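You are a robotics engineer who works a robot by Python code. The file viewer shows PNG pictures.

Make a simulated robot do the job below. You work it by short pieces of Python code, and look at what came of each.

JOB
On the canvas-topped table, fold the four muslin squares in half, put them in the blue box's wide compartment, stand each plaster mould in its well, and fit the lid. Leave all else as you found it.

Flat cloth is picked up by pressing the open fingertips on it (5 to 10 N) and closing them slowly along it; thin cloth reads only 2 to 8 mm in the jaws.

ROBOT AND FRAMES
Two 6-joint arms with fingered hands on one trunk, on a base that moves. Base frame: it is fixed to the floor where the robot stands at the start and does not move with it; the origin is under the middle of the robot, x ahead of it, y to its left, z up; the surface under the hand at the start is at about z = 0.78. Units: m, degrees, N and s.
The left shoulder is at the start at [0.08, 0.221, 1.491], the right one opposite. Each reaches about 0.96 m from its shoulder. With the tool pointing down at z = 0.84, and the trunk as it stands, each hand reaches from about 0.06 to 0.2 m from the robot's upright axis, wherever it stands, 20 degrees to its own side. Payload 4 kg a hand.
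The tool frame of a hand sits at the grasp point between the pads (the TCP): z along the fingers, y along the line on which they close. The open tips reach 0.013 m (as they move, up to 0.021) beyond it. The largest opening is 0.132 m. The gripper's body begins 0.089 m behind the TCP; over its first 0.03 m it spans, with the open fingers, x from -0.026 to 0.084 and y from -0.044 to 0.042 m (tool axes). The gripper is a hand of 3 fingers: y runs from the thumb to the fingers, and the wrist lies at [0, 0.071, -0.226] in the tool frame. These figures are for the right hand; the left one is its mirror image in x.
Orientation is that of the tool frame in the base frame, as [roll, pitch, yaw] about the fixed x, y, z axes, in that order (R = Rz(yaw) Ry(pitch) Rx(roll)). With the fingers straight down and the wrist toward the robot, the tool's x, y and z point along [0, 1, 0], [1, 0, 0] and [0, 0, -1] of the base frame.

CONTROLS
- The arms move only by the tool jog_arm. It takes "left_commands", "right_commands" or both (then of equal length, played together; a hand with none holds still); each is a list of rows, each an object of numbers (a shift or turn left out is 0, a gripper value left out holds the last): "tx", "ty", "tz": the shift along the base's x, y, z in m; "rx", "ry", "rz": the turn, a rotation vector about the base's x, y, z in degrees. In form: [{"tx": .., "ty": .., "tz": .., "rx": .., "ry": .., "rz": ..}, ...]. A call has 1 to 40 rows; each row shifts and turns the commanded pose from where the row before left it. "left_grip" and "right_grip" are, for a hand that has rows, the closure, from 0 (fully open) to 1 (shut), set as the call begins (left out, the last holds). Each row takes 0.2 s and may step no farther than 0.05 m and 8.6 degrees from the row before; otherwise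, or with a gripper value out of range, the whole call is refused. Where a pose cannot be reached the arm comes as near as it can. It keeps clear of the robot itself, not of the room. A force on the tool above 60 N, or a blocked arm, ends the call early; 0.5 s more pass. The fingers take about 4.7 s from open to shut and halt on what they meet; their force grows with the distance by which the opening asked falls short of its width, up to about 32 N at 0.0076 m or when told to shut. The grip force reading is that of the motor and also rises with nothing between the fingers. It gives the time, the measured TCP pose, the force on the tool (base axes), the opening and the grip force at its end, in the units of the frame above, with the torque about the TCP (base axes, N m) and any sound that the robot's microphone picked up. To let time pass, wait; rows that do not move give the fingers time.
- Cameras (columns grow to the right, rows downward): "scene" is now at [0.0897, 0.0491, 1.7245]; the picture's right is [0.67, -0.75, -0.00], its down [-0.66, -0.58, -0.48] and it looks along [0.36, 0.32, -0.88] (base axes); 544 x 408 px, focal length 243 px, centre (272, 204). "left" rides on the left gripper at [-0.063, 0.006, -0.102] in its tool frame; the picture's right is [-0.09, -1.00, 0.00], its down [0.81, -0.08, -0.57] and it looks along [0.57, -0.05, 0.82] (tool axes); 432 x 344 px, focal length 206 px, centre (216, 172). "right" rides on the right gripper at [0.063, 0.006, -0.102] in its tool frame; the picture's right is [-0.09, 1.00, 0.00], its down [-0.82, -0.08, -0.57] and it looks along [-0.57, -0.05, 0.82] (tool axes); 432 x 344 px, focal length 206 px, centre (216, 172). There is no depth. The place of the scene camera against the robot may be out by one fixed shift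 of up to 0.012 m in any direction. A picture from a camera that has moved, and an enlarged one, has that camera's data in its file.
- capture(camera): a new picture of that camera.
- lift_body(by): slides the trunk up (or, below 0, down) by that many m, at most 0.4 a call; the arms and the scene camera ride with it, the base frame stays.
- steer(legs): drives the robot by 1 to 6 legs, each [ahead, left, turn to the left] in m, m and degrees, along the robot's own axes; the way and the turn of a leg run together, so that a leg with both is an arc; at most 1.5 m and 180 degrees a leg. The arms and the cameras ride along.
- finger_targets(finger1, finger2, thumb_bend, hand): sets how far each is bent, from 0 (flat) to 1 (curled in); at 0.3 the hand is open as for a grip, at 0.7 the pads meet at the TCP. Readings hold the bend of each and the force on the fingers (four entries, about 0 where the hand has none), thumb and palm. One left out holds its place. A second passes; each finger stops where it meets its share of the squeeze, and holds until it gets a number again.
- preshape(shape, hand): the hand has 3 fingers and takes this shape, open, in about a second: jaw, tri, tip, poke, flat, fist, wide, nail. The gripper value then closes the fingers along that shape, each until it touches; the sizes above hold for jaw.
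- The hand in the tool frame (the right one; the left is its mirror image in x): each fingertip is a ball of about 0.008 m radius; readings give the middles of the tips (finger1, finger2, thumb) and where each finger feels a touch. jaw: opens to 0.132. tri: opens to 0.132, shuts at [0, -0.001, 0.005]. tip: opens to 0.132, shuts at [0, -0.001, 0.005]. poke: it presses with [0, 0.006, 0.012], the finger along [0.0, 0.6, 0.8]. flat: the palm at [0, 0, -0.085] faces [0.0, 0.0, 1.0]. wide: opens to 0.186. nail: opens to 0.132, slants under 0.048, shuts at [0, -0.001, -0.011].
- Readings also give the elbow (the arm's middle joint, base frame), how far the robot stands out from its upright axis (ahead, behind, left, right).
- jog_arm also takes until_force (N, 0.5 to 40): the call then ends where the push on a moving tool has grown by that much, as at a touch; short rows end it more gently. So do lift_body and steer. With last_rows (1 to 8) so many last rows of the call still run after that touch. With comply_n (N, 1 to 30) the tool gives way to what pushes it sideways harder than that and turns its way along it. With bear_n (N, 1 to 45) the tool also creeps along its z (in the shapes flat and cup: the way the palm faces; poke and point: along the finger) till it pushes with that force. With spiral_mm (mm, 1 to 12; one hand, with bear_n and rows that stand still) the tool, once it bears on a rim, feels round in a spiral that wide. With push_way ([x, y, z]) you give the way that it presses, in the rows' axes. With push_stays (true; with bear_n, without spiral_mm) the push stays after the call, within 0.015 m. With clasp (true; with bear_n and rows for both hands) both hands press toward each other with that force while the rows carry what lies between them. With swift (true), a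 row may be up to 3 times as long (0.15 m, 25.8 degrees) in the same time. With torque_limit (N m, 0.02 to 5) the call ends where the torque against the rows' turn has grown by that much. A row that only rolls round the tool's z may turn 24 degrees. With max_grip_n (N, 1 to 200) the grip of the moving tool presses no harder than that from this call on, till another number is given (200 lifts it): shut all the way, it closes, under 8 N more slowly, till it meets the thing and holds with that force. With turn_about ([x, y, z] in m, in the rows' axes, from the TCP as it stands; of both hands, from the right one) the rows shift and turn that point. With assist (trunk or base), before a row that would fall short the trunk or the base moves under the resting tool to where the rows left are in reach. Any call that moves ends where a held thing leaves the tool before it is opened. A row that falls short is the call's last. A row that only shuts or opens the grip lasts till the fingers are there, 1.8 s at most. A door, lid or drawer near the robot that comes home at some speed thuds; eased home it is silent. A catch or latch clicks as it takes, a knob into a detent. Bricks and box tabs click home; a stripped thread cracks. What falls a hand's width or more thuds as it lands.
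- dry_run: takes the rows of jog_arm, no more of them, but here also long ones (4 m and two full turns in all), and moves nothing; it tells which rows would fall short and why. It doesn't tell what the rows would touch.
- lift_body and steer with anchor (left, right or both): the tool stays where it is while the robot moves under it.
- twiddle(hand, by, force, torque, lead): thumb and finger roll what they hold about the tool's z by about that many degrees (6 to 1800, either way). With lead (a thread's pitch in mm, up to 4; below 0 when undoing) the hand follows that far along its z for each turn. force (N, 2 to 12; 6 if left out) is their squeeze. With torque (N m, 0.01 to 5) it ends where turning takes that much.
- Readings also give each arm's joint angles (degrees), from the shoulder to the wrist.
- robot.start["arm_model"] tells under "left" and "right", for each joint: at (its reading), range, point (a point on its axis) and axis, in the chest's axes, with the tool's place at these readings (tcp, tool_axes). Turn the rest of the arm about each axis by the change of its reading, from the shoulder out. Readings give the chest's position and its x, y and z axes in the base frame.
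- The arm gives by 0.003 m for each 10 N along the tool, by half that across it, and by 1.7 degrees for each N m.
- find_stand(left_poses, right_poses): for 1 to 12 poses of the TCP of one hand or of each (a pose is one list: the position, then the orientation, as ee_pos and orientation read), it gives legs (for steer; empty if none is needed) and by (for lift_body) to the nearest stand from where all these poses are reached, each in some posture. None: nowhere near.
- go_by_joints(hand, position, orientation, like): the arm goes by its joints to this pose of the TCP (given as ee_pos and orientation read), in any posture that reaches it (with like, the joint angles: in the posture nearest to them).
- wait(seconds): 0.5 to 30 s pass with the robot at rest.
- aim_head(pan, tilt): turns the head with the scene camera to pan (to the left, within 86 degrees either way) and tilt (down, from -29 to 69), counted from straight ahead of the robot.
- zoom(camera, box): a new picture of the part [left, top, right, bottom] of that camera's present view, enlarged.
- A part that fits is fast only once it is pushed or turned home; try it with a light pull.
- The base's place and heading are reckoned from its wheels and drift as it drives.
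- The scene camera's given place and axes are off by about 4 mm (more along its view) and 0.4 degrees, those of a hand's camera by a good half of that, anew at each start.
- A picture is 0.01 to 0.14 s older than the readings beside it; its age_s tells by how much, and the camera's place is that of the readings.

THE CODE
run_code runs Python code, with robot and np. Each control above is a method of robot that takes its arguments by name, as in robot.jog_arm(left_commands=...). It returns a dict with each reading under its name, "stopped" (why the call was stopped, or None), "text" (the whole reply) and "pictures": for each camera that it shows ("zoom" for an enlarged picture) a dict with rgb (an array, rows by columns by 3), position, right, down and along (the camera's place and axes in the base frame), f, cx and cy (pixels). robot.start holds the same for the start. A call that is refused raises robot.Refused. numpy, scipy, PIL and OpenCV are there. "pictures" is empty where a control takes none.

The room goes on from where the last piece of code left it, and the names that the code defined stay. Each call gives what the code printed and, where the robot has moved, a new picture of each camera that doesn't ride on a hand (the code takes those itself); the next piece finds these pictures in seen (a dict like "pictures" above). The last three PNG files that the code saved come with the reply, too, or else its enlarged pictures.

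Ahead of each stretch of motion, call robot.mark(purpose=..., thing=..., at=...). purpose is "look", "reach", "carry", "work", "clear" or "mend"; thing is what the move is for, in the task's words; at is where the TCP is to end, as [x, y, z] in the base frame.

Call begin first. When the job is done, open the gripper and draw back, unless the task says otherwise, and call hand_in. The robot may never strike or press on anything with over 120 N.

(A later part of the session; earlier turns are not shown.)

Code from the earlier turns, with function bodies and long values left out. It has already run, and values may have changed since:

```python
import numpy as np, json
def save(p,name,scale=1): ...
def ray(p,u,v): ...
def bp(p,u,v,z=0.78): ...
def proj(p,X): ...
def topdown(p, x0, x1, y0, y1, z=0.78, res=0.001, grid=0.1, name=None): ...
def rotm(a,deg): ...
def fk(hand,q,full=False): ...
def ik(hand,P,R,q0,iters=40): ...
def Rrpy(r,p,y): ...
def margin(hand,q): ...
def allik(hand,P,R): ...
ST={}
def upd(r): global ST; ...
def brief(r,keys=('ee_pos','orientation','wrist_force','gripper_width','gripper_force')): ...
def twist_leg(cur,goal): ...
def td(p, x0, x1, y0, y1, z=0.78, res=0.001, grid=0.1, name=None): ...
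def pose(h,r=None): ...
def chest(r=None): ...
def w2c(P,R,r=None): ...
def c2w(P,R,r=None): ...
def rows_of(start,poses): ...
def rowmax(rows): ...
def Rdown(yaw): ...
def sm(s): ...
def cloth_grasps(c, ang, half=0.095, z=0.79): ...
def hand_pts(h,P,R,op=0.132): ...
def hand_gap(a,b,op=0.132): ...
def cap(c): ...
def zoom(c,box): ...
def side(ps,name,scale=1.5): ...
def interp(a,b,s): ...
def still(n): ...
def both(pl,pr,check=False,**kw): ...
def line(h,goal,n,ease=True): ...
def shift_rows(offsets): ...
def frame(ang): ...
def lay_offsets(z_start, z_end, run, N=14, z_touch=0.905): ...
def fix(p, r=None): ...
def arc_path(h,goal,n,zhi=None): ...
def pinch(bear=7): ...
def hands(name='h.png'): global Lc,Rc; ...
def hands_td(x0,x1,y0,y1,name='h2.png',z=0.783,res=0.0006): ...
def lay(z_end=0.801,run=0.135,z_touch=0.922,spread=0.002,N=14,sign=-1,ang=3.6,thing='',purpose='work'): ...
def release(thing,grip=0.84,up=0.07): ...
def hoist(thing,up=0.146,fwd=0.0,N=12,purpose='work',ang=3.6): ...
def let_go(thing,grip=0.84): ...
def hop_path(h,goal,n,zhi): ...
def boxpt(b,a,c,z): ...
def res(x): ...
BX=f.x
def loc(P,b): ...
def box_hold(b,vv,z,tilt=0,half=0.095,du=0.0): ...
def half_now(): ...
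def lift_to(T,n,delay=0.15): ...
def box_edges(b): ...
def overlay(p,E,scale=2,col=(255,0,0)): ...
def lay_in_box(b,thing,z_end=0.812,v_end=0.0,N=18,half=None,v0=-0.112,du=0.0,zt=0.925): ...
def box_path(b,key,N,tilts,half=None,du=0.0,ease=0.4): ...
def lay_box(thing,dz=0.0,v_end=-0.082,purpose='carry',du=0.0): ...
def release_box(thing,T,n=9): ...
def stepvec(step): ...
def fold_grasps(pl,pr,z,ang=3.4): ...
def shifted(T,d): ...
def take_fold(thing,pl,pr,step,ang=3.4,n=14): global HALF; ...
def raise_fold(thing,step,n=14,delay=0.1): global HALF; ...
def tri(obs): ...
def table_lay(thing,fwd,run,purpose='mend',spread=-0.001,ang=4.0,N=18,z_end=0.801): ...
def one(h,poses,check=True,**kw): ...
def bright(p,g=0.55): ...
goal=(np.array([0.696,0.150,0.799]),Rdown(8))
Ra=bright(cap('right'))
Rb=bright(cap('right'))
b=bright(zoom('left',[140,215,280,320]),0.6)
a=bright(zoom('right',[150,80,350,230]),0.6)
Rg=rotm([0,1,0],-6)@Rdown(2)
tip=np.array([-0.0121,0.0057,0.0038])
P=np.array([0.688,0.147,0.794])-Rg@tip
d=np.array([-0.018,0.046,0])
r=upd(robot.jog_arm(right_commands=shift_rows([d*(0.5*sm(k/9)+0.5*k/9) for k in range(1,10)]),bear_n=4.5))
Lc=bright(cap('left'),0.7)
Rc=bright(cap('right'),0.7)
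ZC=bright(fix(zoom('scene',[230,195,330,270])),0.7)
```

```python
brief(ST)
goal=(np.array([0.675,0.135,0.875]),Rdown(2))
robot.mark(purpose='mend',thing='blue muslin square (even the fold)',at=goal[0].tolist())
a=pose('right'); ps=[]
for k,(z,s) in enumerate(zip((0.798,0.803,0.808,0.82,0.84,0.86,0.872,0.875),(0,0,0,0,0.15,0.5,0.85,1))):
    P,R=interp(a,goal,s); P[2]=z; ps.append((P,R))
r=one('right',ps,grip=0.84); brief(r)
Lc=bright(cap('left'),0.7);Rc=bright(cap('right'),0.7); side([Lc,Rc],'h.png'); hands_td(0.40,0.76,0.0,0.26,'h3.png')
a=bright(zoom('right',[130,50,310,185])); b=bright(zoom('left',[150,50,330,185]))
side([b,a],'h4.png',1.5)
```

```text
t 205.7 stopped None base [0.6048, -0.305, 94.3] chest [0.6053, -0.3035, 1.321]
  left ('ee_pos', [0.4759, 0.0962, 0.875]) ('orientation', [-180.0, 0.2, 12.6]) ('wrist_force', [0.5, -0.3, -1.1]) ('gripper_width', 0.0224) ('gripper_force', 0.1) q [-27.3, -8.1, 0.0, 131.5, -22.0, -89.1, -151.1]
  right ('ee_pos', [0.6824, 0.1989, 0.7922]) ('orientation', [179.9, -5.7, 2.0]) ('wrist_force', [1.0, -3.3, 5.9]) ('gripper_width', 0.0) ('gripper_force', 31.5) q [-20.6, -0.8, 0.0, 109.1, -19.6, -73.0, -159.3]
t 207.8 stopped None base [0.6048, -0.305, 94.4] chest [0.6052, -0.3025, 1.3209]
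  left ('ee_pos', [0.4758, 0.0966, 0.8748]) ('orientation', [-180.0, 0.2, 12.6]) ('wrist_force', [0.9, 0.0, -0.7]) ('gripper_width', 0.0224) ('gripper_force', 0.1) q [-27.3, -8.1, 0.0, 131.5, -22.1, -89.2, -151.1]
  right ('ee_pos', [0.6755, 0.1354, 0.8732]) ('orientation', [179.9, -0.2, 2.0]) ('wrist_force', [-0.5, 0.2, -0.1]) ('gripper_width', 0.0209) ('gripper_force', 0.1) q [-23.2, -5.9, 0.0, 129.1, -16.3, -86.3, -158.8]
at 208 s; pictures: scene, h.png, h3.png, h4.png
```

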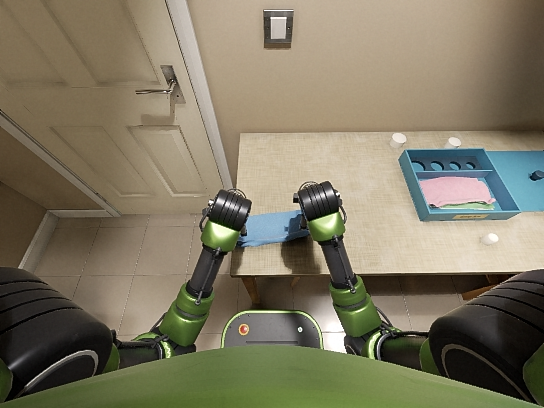

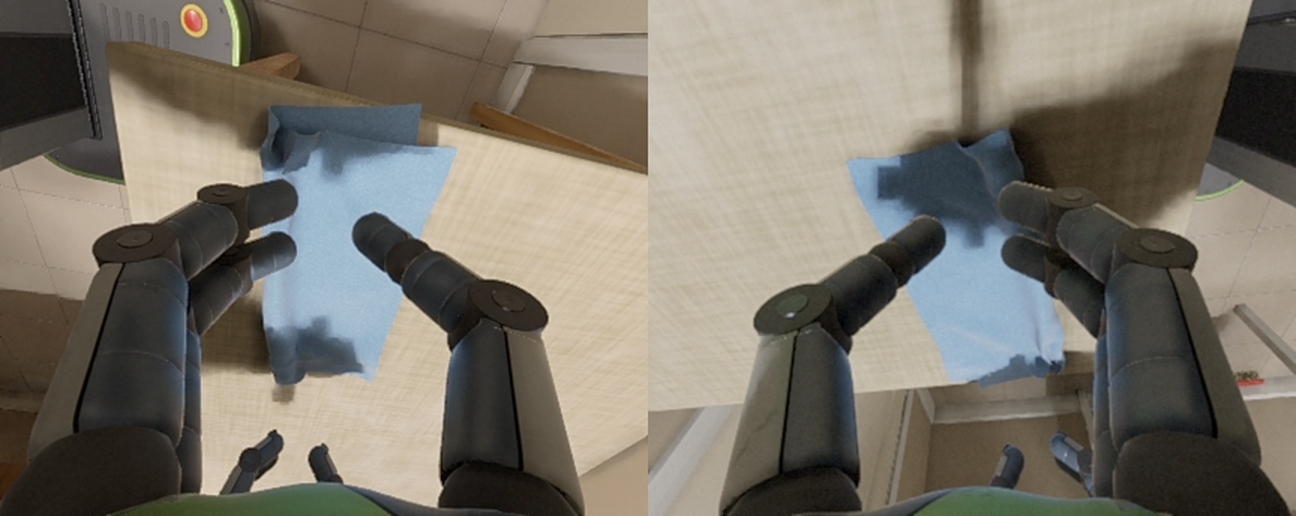

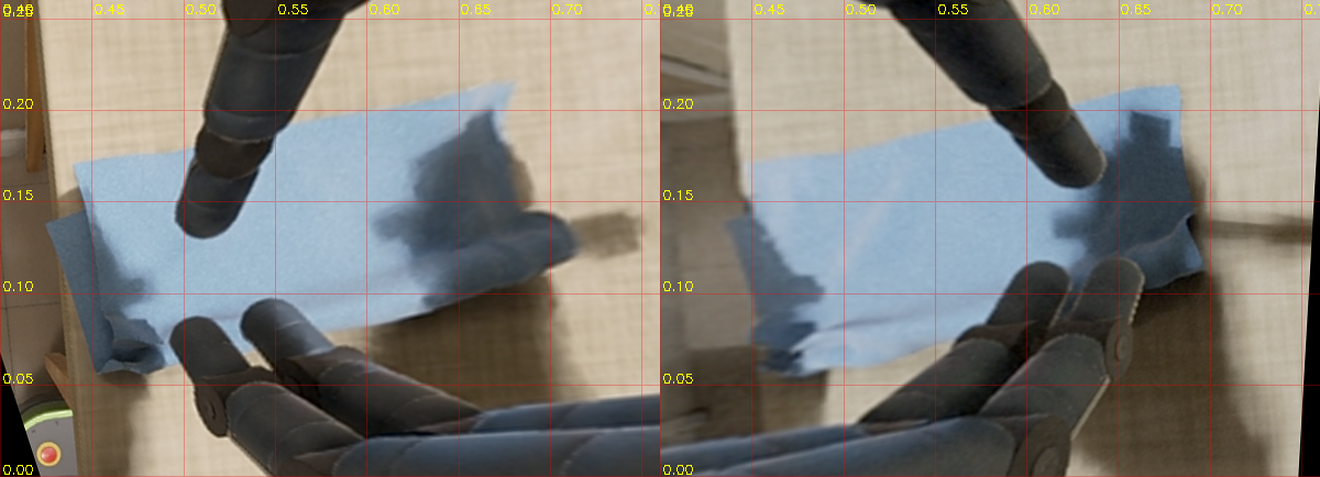

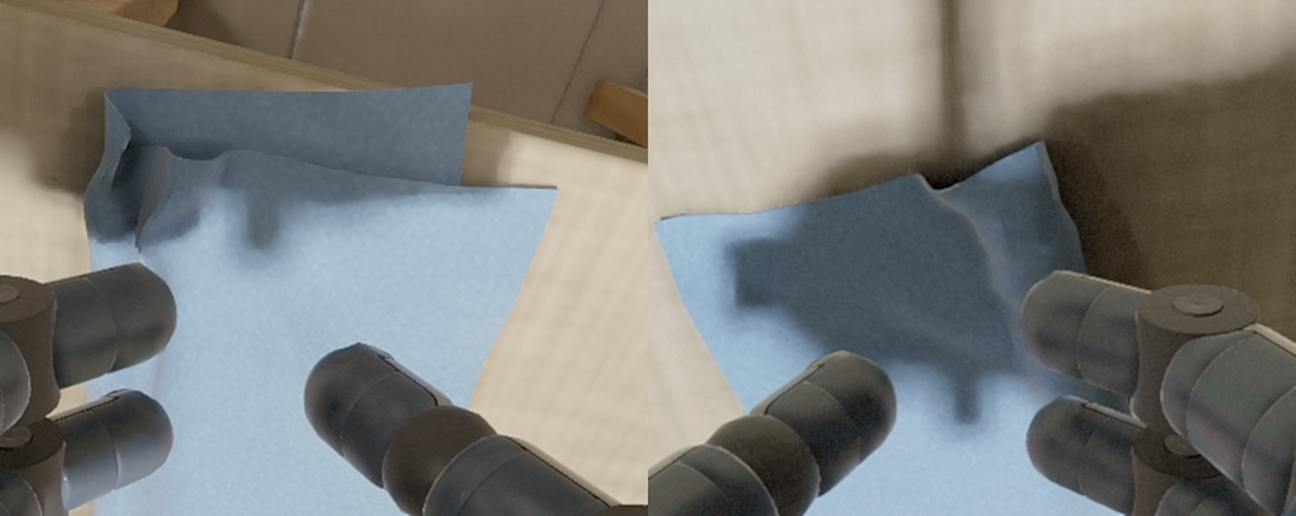

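```python
ZC=bright(fix(zoom('scene',[232,198,322,266])),0.7); td(ZC,0.40,0.76,0.0,0.26,res=0.0004,grid=0.02,z=0.784,name='t.png')
b=bright(zoom('left',[110,60,330,280]),0.7); a=bright(zoom('right',[110,60,330,280]),0.7)
side([td(b,0.41,0.73,0.03,0.23,res=0.0005,grid=0.02,z=0.784),td(a,0.41,0.73,0.03,0.23,res=0.0005,grid=0.02,z=0.784)],'h2.png',1.2)
```

```text
at 208 s; pictures: t.png, h2.png
```

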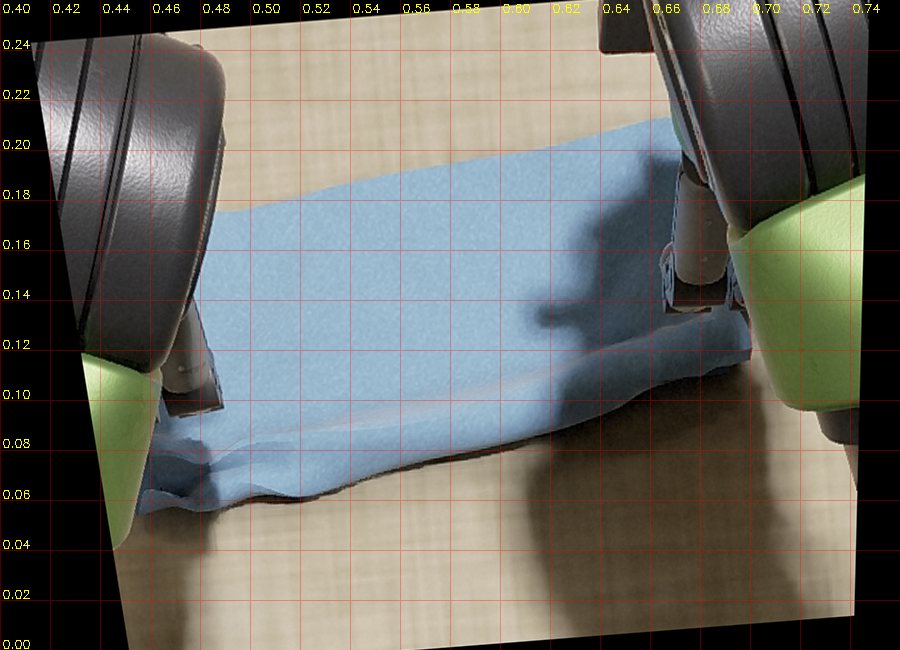

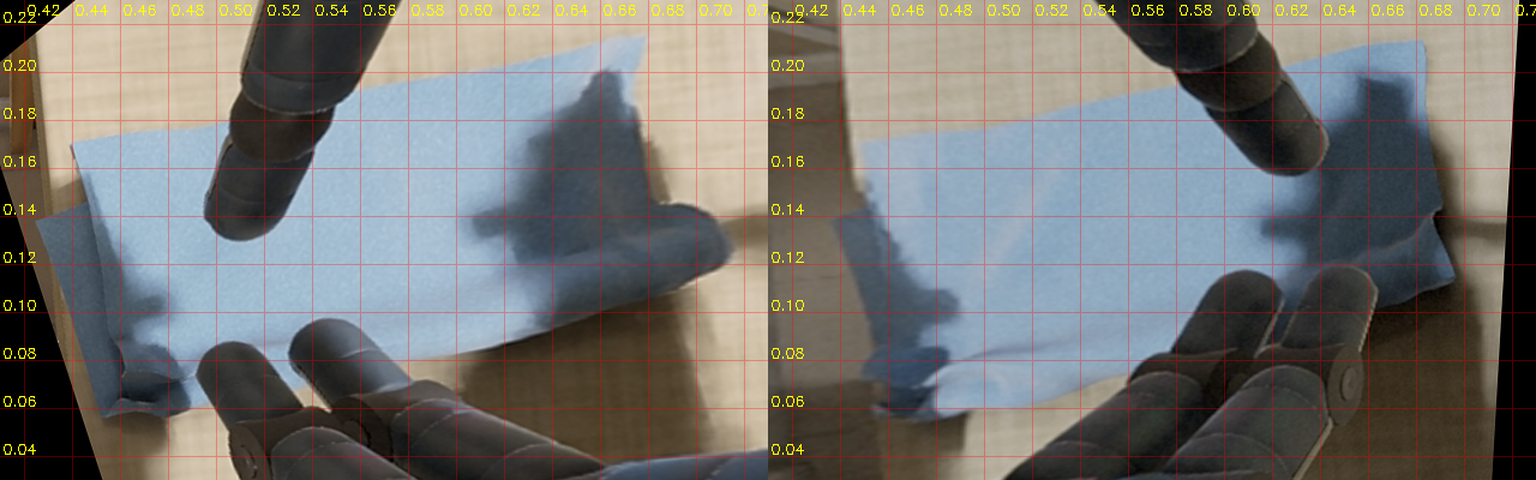

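```python
G={'left':(np.array([0.503,0.068,0.801]),Rdown(19)),'right':(np.array([0.663,0.110,0.801]),Rdown(4))}
print(hand_gap(G['left'],G['right'],0.02))
robot.mark(purpose='reach',thing='folded blue muslin square',at=G['right'][0].tolist())
r=both(arc_path('left',G['left'],8),arc_path('right',G['right'],8),check=True); brief(r)
hands('h0.png')
r=upd(robot.jog_arm(left_commands=still(6),right_commands=still(6),bear_n=7)); brief(r)
r=upd(robot.jog_arm(left_commands=still(2),right_commands=still(2),bear_n=7,left_grip=1,right_grip=1)); brief(r)
print(r['left_fingertips'],r['right_fingertips'])
hands('h1.png')
```

```text
0.022918668734365738
t 210.0 stopped None base [0.6048, -0.305, 94.4] chest [0.6053, -0.303, 1.3209]
  left ('ee_pos', [0.5031, 0.0676, 0.801]) ('orientation', [179.8, -0.2, 18.7]) ('wrist_force', [1.4, -0.1, 0.0]) ('gripper_width', 0.0224) ('gripper_force', 0.2) q [-35.6, -13.8, 0.0, 123.5, -29.5, -82.4, -133.3]
  right ('ee_pos', [0.6628, 0.1101, 0.8005]) ('orientation', [179.7, -0.2, 3.8]) ('wrist_force', [-0.8, -0.1, 0.4]) ('gripper_width', 0.0209) ('gripper_force', 0.1) q [-27.3, -12.5, 0.0, 122.3, -18.3, -74.4, -152.9]
t 211.6 stopped None base [0.6048, -0.305, 94.4] chest [0.6054, -0.3041, 1.321]
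  left ('ee_pos', [0.5029, 0.0682, 0.7951]) ('orientation', [-179.6, -0.3, 18.8]) ('wrist_force', [0.3, 0.9, 8.8]) ('gripper_width', 0.022) ('gripper_force', 0.0) q [-35.7, -14.1, 0.0, 122.5, -30.0, -81.0, -132.5]
  right ('ee_pos', [0.6626, 0.1103, 0.7947]) ('orientation', [-179.9, -0.2, 3.8]) ('wrist_force', [0.9, 0.4, 7.0]) ('gripper_width', 0.0214) ('gripper_force', 0.1) q [-27.3, -12.8, 0.0, 121.4, -18.6, -72.9, -152.3]
t 213.7 stopped None base [0.6048, -0.3051, 94.4] chest [0.6054, -0.3042, 1.3209]
  left ('ee_pos', [0.5041, 0.0677, 0.7948]) ('orientation', [180.0, -0.3, 18.7]) ('wrist_force', [3.2, 0.7, 4.1]) ('gripper_width', 0.0) ('gripper_force', 32.0) q [-35.7, -13.9, 0.0, 122.5, -29.7, -81.2, -132.6]
  right ('ee_pos', [0.6621, 0.109, 0.7948]) ('orientation', [-179.9, -0.1, 3.9]) ('wrist_force', [-2.5, -2.3, 6.9]) ('gripper_width', 0.0) ('gripper_force', 32.4) q [-27.5, -13.0, 0.0, 121.6, -18.6, -72.9, -152.3]
[[-0.0119, 0.0035, 0.0048], [0.0123, 0.0033, 0.0049], [-0.0001, -0.0083, 0.002]] [[0.0114, 0.0037, 0.0062], [-0.0121, 0.0033, 0.0049], [0.0006, -0.0074, 0.0038]]
at 214 s; pictures: scene, h0.png, h1.png
```

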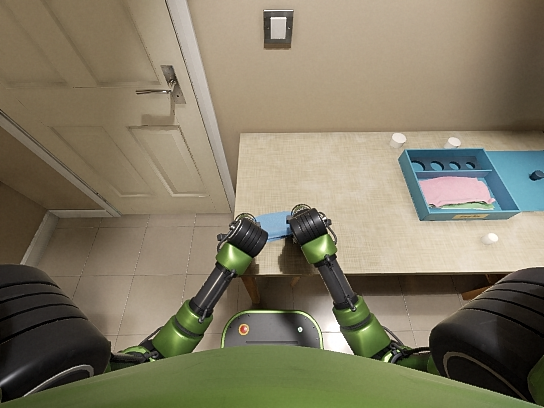

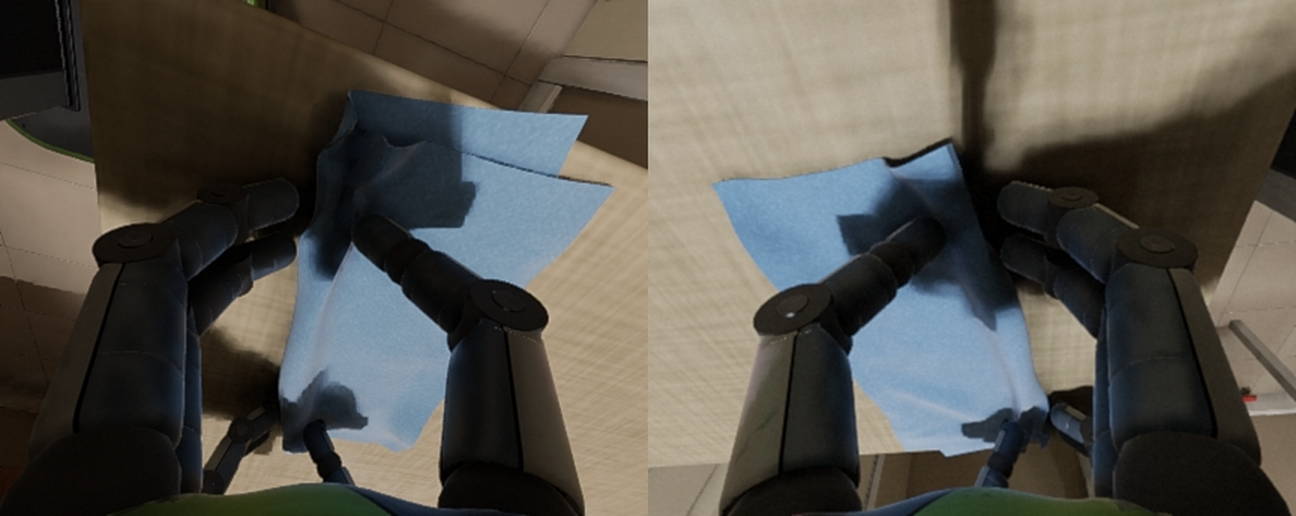

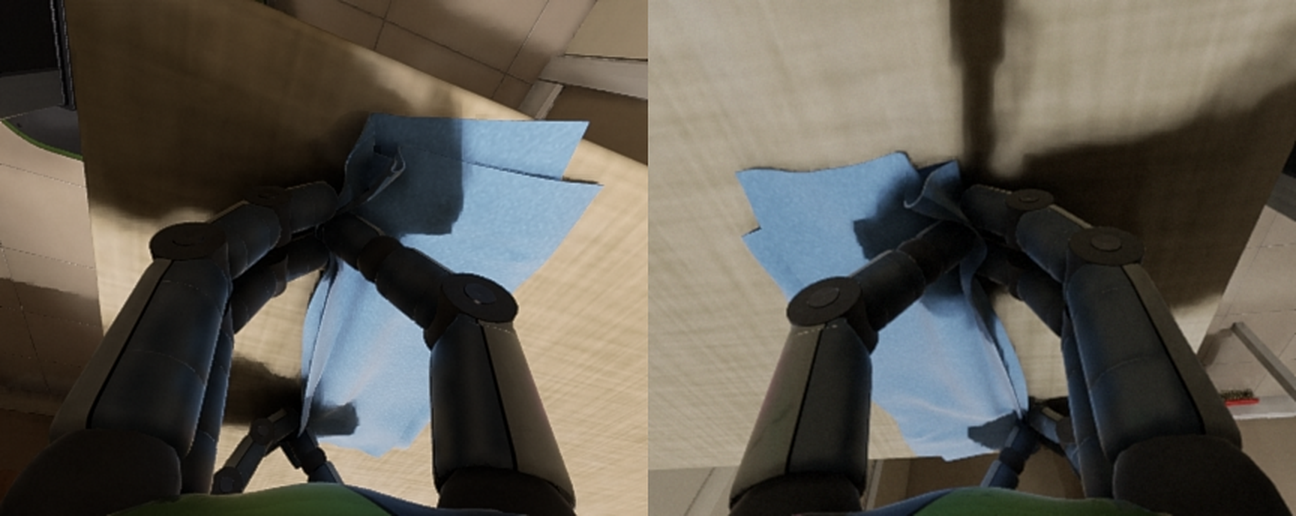

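```python
step=0.65
HALF=half_now()-0.0008
T=shifted(box_hold(BX,0.062,0.985,half=HALF,du=0.01),-stepvec(step))
robot.mark(purpose='carry',thing='folded blue muslin square',at=box_hold(BX,-0.085,0.82,half=HALF,du=0.01)['right'][0].tolist())
ps=lift_to(T,18,delay=0.05)
r=both(ps['left'],ps['right'],check=True); brief(r)
hands()
ZC=bright(fix(zoom('scene',[232,112,328,184])),0.7); save(ZC,'z.png',2)
a=bright(zoom('left',[130,30,330,300]),0.7); b=bright(zoom('right',[100,30,300,300]),0.7); side([a,b],'h1.png',1.5)
```

```text
t 217.6 stopped None base [0.6048, -0.305, 94.4] chest [0.6053, -0.2998, 1.3209]
  left ('ee_pos', [0.5115, 0.3644, 0.982]) ('orientation', [179.7, 0.2, 13.2]) ('wrist_force', [3.7, -0.1, -0.7]) ('gripper_width', 0.0) ('gripper_force', 31.8) q [-20.1, 36.6, 0.0, 88.8, -18.2, -89.3, -157.0]
  right ('ee_pos', [0.6725, 0.3795, 0.9816]) ('orientation', [179.9, 0.0, -3.0]) ('wrist_force', [-3.4, -1.1, -0.9]) ('gripper_width', 0.0) ('gripper_force', 32.0) q [-11.9, 33.9, 0.0, 93.8, -12.3, -89.2, -164.8]
at 218 s; pictures: scene, h.png, z.png, h1.png
```

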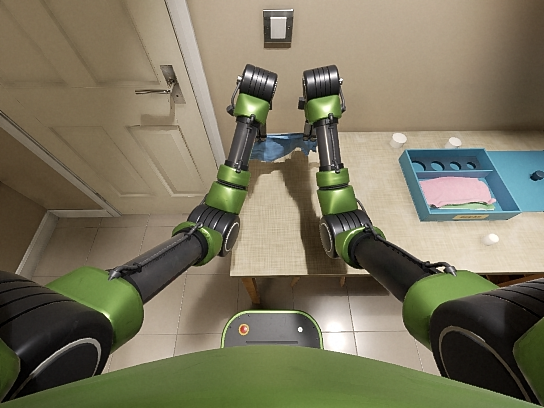

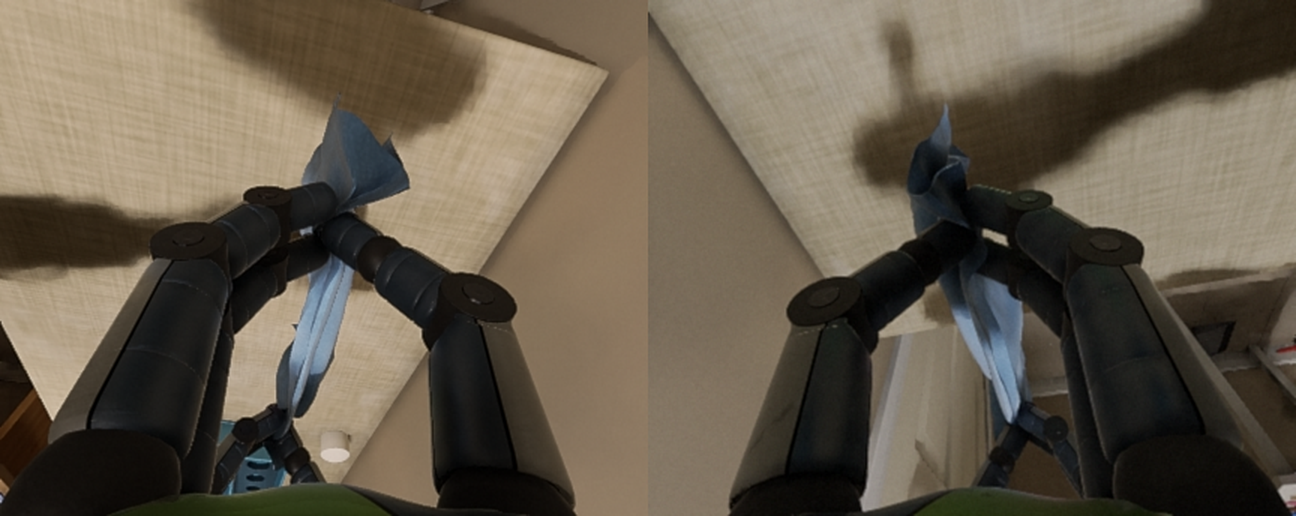

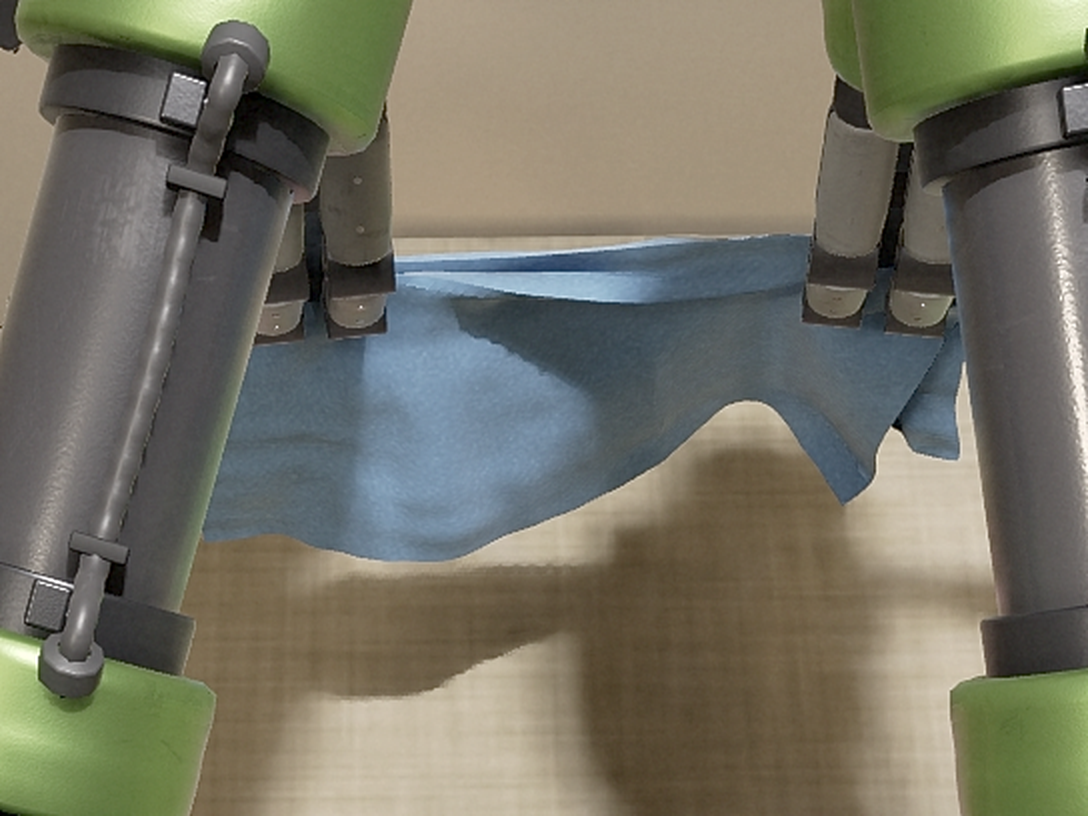

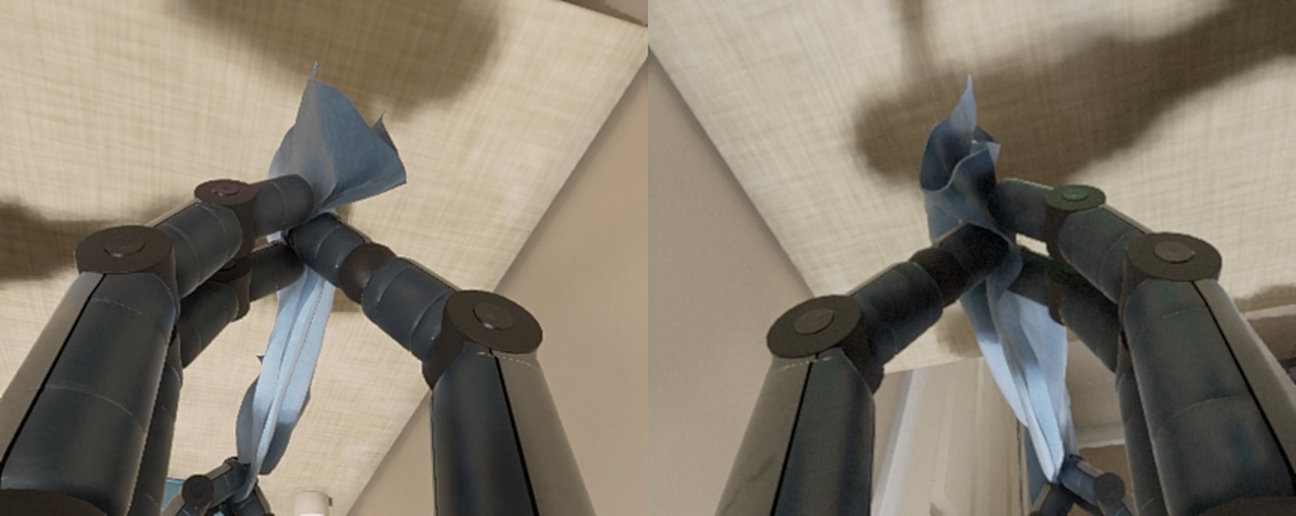

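```python
table_lay('folded blue muslin square',0.02,0.15,spread=-0.0005,N=18)
hands(); hands_td(0.41,0.77,0.19,0.45)
ZC=bright(fix(zoom('scene',[225,150,335,233])),0.8); td(ZC,0.41,0.77,0.19,0.45,res=0.0004,grid=0.05,z=0.783,name='t.png');
```

```text
t 222.0 stopped None base [0.6048, -0.305, 94.4] chest [0.6054, -0.3019, 1.3209]
  left ('ee_pos', [0.5208, 0.2349, 0.8022]) ('orientation', [179.9, 0.1, 13.2]) ('wrist_force', [4.3, 0.8, 0.0]) ('gripper_width', 0.0) ('gripper_force', 32.3) q [-25.7, 9.5, 0.0, 98.8, -22.2, -74.8, -146.1]
  right ('ee_pos', [0.682, 0.2498, 0.8012]) ('orientation', [-180.0, 0.1, -3.0]) ('wrist_force', [-3.8, -0.5, -1.0]) ('gripper_width', 0.0) ('gripper_force', 31.5) q [-15.6, 5.6, 0.0, 103.6, -15.3, -72.0, -157.0]
at 222 s; pictures: scene, h.png, h2.png, t.png
```

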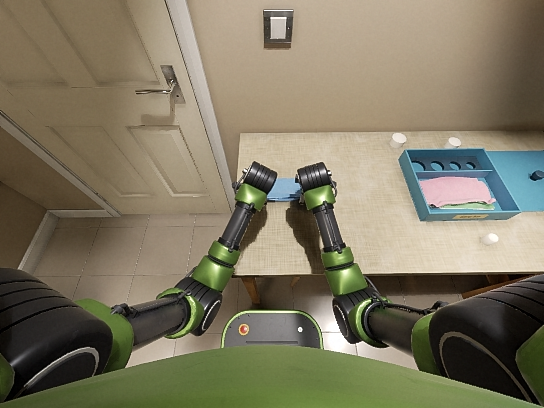

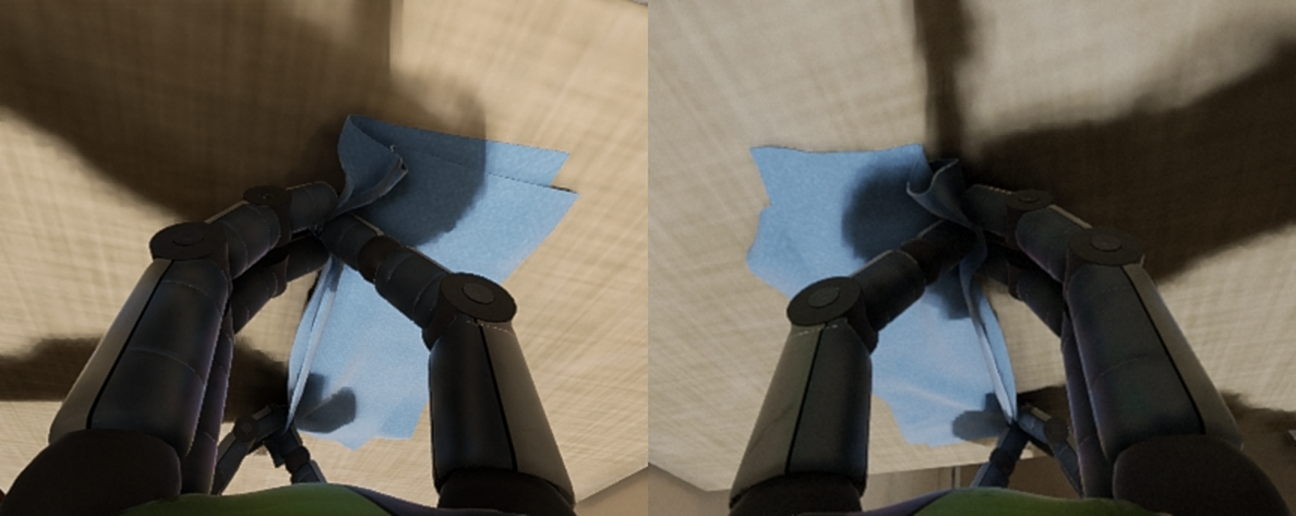

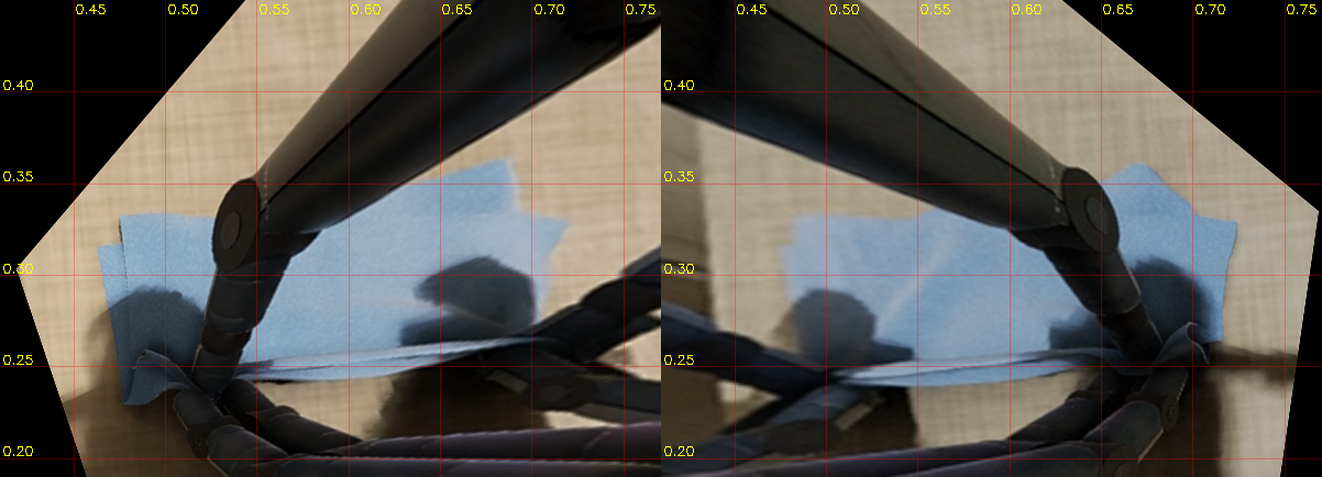

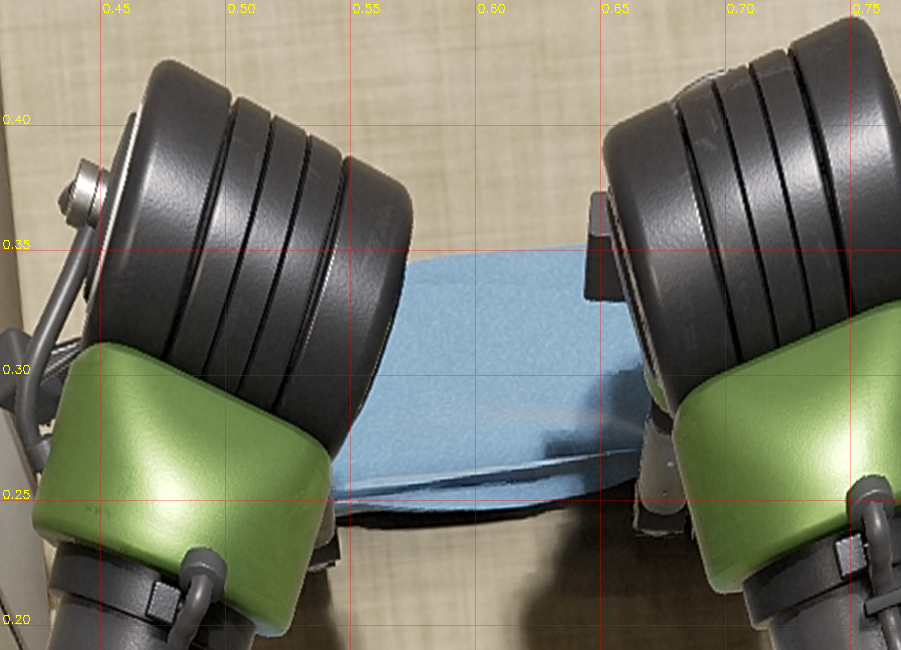

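```python
robot.mark(purpose='mend',thing='blue muslin square (open out to fold anew)',at=[0.712,0.305,0.85])
r=upd(robot.jog_arm(left_commands=still(1),right_commands=still(1),left_grip=0.84,right_grip=0.84))
T={'left':(np.array([0.495,0.305,0.85]),Rdown(10)),'right':(np.array([0.712,0.305,0.85]),Rdown(-6))}
ps=lift_to(T,9,delay=0.4)
for h in ps:
    z0=pose(h)[0][2]
    for k,(P,R) in enumerate(ps[h]): P[2]=z0+(0.85-z0)*sm(min(1,(k+1)/5))
r=both(ps['left'],ps['right'],check=True); brief(r)
hands()
b=bright(zoom('left',[70,50,330,245]),0.7); a=bright(zoom('right',[110,50,370,245]),0.7)
side([td(b,0.44,0.60,0.20,0.39,res=0.0003,grid=0.02,z=0.782),td(a,0.60,0.76,0.20,0.39,res=0.0003,grid=0.02,z=0.782)],'h2.png',1.2)
ZC=bright(fix(zoom('scene',[225,150,335,233])),0.8); td(ZC,0.41,0.77,0.19,0.45,res=0.0004,grid=0.02,z=0.783,name='t.png');
```

```text
t 225.6 stopped None base [0.6048, -0.305, 94.4] chest [0.6054, -0.3008, 1.3209]
  left ('ee_pos', [0.4957, 0.3049, 0.8502]) ('orientation', [180.0, 0.2, 10.0]) ('wrist_force', [1.0, -0.4, 0.0]) ('gripper_width', 0.02) ('gripper_force', 0.1) q [-19.8, 19.6, 0.0, 93.1, -16.6, -76.0, -156.1]
  right ('ee_pos', [0.7118, 0.3049, 0.8501]) ('orientation', [179.6, 0.1, -5.7]) ('wrist_force', [-0.7, -0.8, -0.2]) ('gripper_width', 0.0221) ('gripper_force', 0.0) q [-10.1, 14.3, 0.0, 100.8, -13.0, -77.4, -161.2]
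at 226 s; pictures: scene, h.png, h2.png, t.png
```

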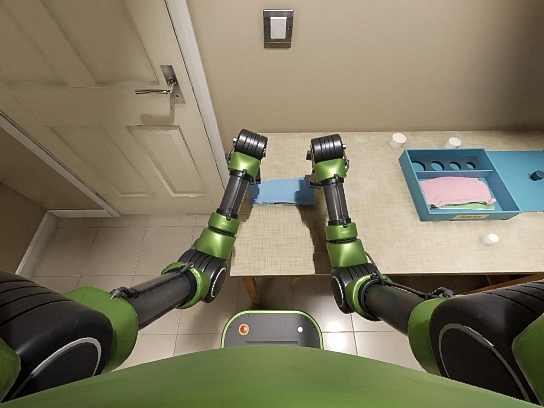

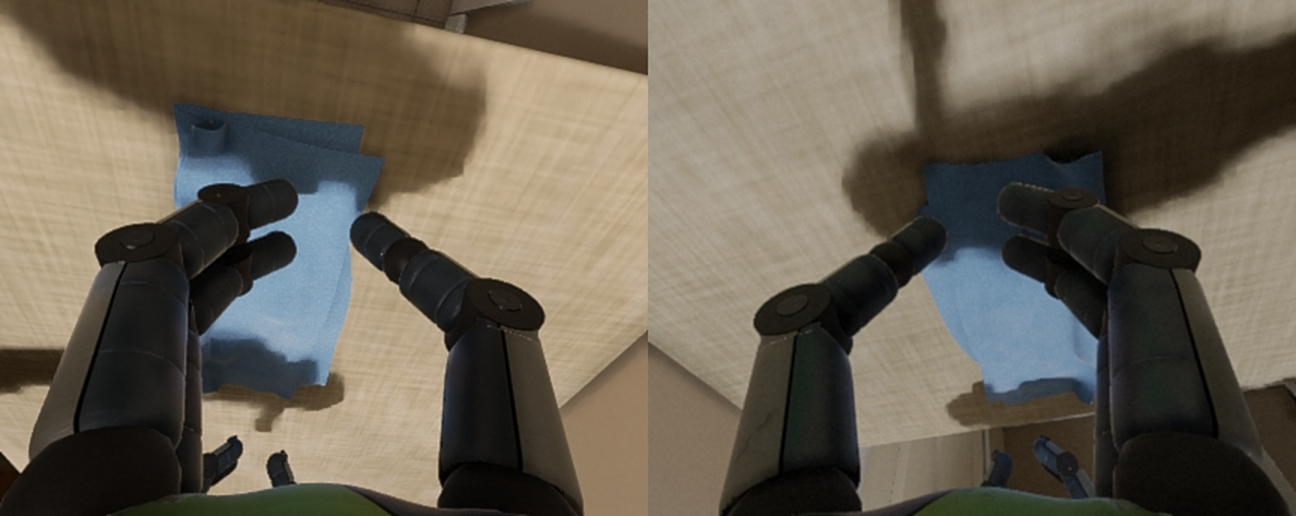

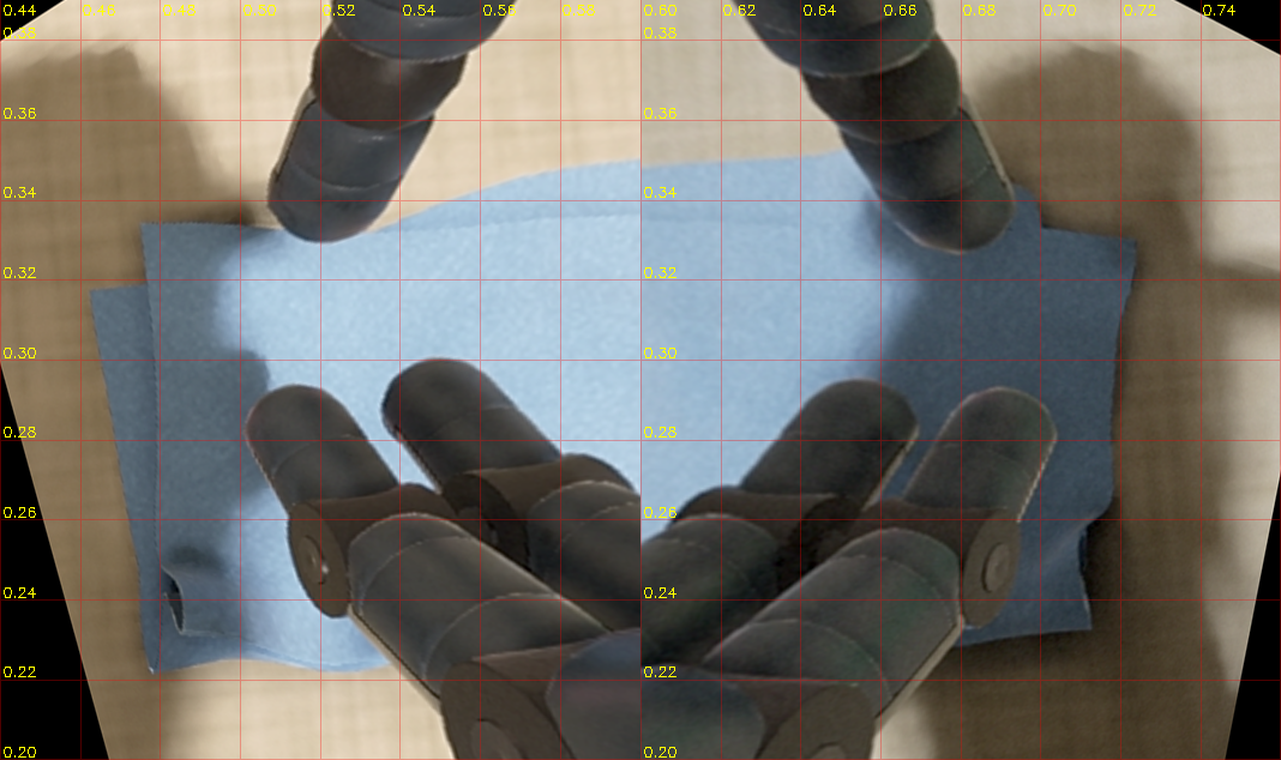

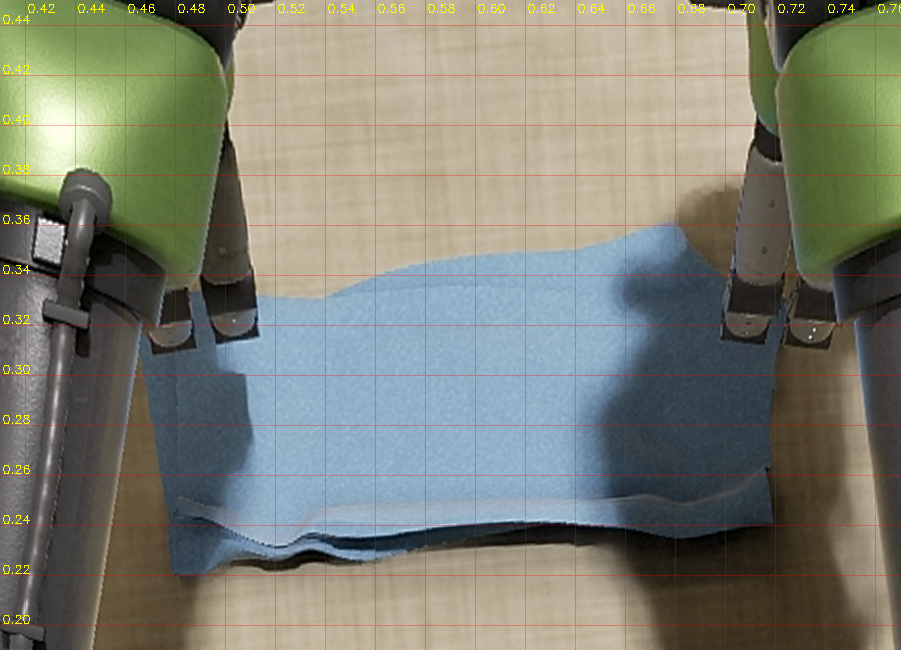

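```python
u,v,w=frame(2.0)
G={}
for h,c,yaw in (('left',(0.491,0.3275),10),('right',(0.712,0.322),-8)):
    Rg=rotm(u,-10)@Rdown(yaw); tip=np.array(ST[h+'_fingertips'][2])
    G[h]=(np.array([c[0],c[1],0.794])-Rg@tip,Rg)
print(G['left'][0],G['right'][0])
robot.mark(purpose='mend',thing='blue muslin square (open out to fold anew)',at=(G['right'][0]+v*0.085).tolist())
r=both(line('left',G['left'],5),line('right',G['right'],5),check=True); brief(r)
r=upd(robot.jog_arm(left_commands=still(6),right_commands=still(6),bear_n=5)); brief(r)
hands('h0.png')
N=13
rows=shift_rows([v*0.085*(0.5*sm(k/N)+0.5*k/N) for k in range(1,N+1)])
r=upd(robot.jog_arm(left_commands=rows,right_commands=rows,bear_n=4.5)); brief(r)
hands()
ZC=bright(fix(zoom('scene',[225,145,335,228])),0.8); td(ZC,0.41,0.77,0.21,0.47,res=0.0004,grid=0.02,z=0.783,name='t.png');
```

```text
[0.494 0.309 0.801] [0.709 0.305 0.801]
t 227.0 stopped None base [0.6048, -0.305, 94.4] chest [0.6054, -0.3003, 1.3209]
  left ('ee_pos', [0.494, 0.3089, 0.8015]) ('orientation', [170.4, 1.3, 9.8]) ('wrist_force', [1.2, 0.1, -0.1]) ('gripper_width', 0.02) ('gripper_force', 0.0) q [-18.1, 24.5, 0.0, 78.8, -13.1, -75.6, -156.8]
  right ('ee_pos', [0.7092, 0.3044, 0.8011]) ('orientation', [170.6, -1.8, -8.1]) ('wrist_force', [-0.9, -0.8, 0.0]) ('gripper_width', 0.0221) ('gripper_force', 0.0) q [-9.9, 18.3, 0.0, 88.1, -12.9, -78.4, -158.6]
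t 228.4 stopped None base [0.6048, -0.305, 94.4] chest [0.6052, -0.3016, 1.321]
  left ('ee_pos', [0.4933, 0.3092, 0.798]) ('orientation', [170.6, 1.3, 9.9]) ('wrist_force', [-0.4, 1.6, 5.8]) ('gripper_width', 0.0214) ('gripper_force', 0.0) q [-18.1, 24.5, 0.0, 78.1, -13.2, -74.8, -156.6]
  right ('ee_pos', [0.7093, 0.3049, 0.7975]) ('orientation', [170.9, -1.7, -8.1]) ('wrist_force', [-1.0, 1.2, 6.6]) ('gripper_width', 0.0218) ('gripper_force', 0.3) q [-9.8, 18.2, 0.0, 87.5, -13.0, -77.4, -158.4]
t 231.7 stopped None base [0.6048, -0.305, 94.3] chest [0.6055, -0.3039, 1.321]
  left ('ee_pos', [0.4913, 0.3926, 0.799]) ('orientation', [170.6, 1.2, 9.8]) ('wrist_force', [2.3, -4.5, 9.2]) ('gripper_width', 0.0214) ('gripper_force', 0.1) q [-15.9, 40.3, 0.0, 51.6, -13.0, -64.0, -156.2]
  right ('ee_pos', [0.7062, 0.3881, 0.7984]) ('orientation', [170.8, -1.8, -8.1]) ('wrist_force', [-0.9, -5.7, 10.0]) ('gripper_width', 0.0215) ('gripper_force', 0.0) q [-8.1, 32.3, 0.0, 65.4, -12.7, -69.4, -158.3]
at 232 s; pictures: scene, h0.png, h.png, t.png
```

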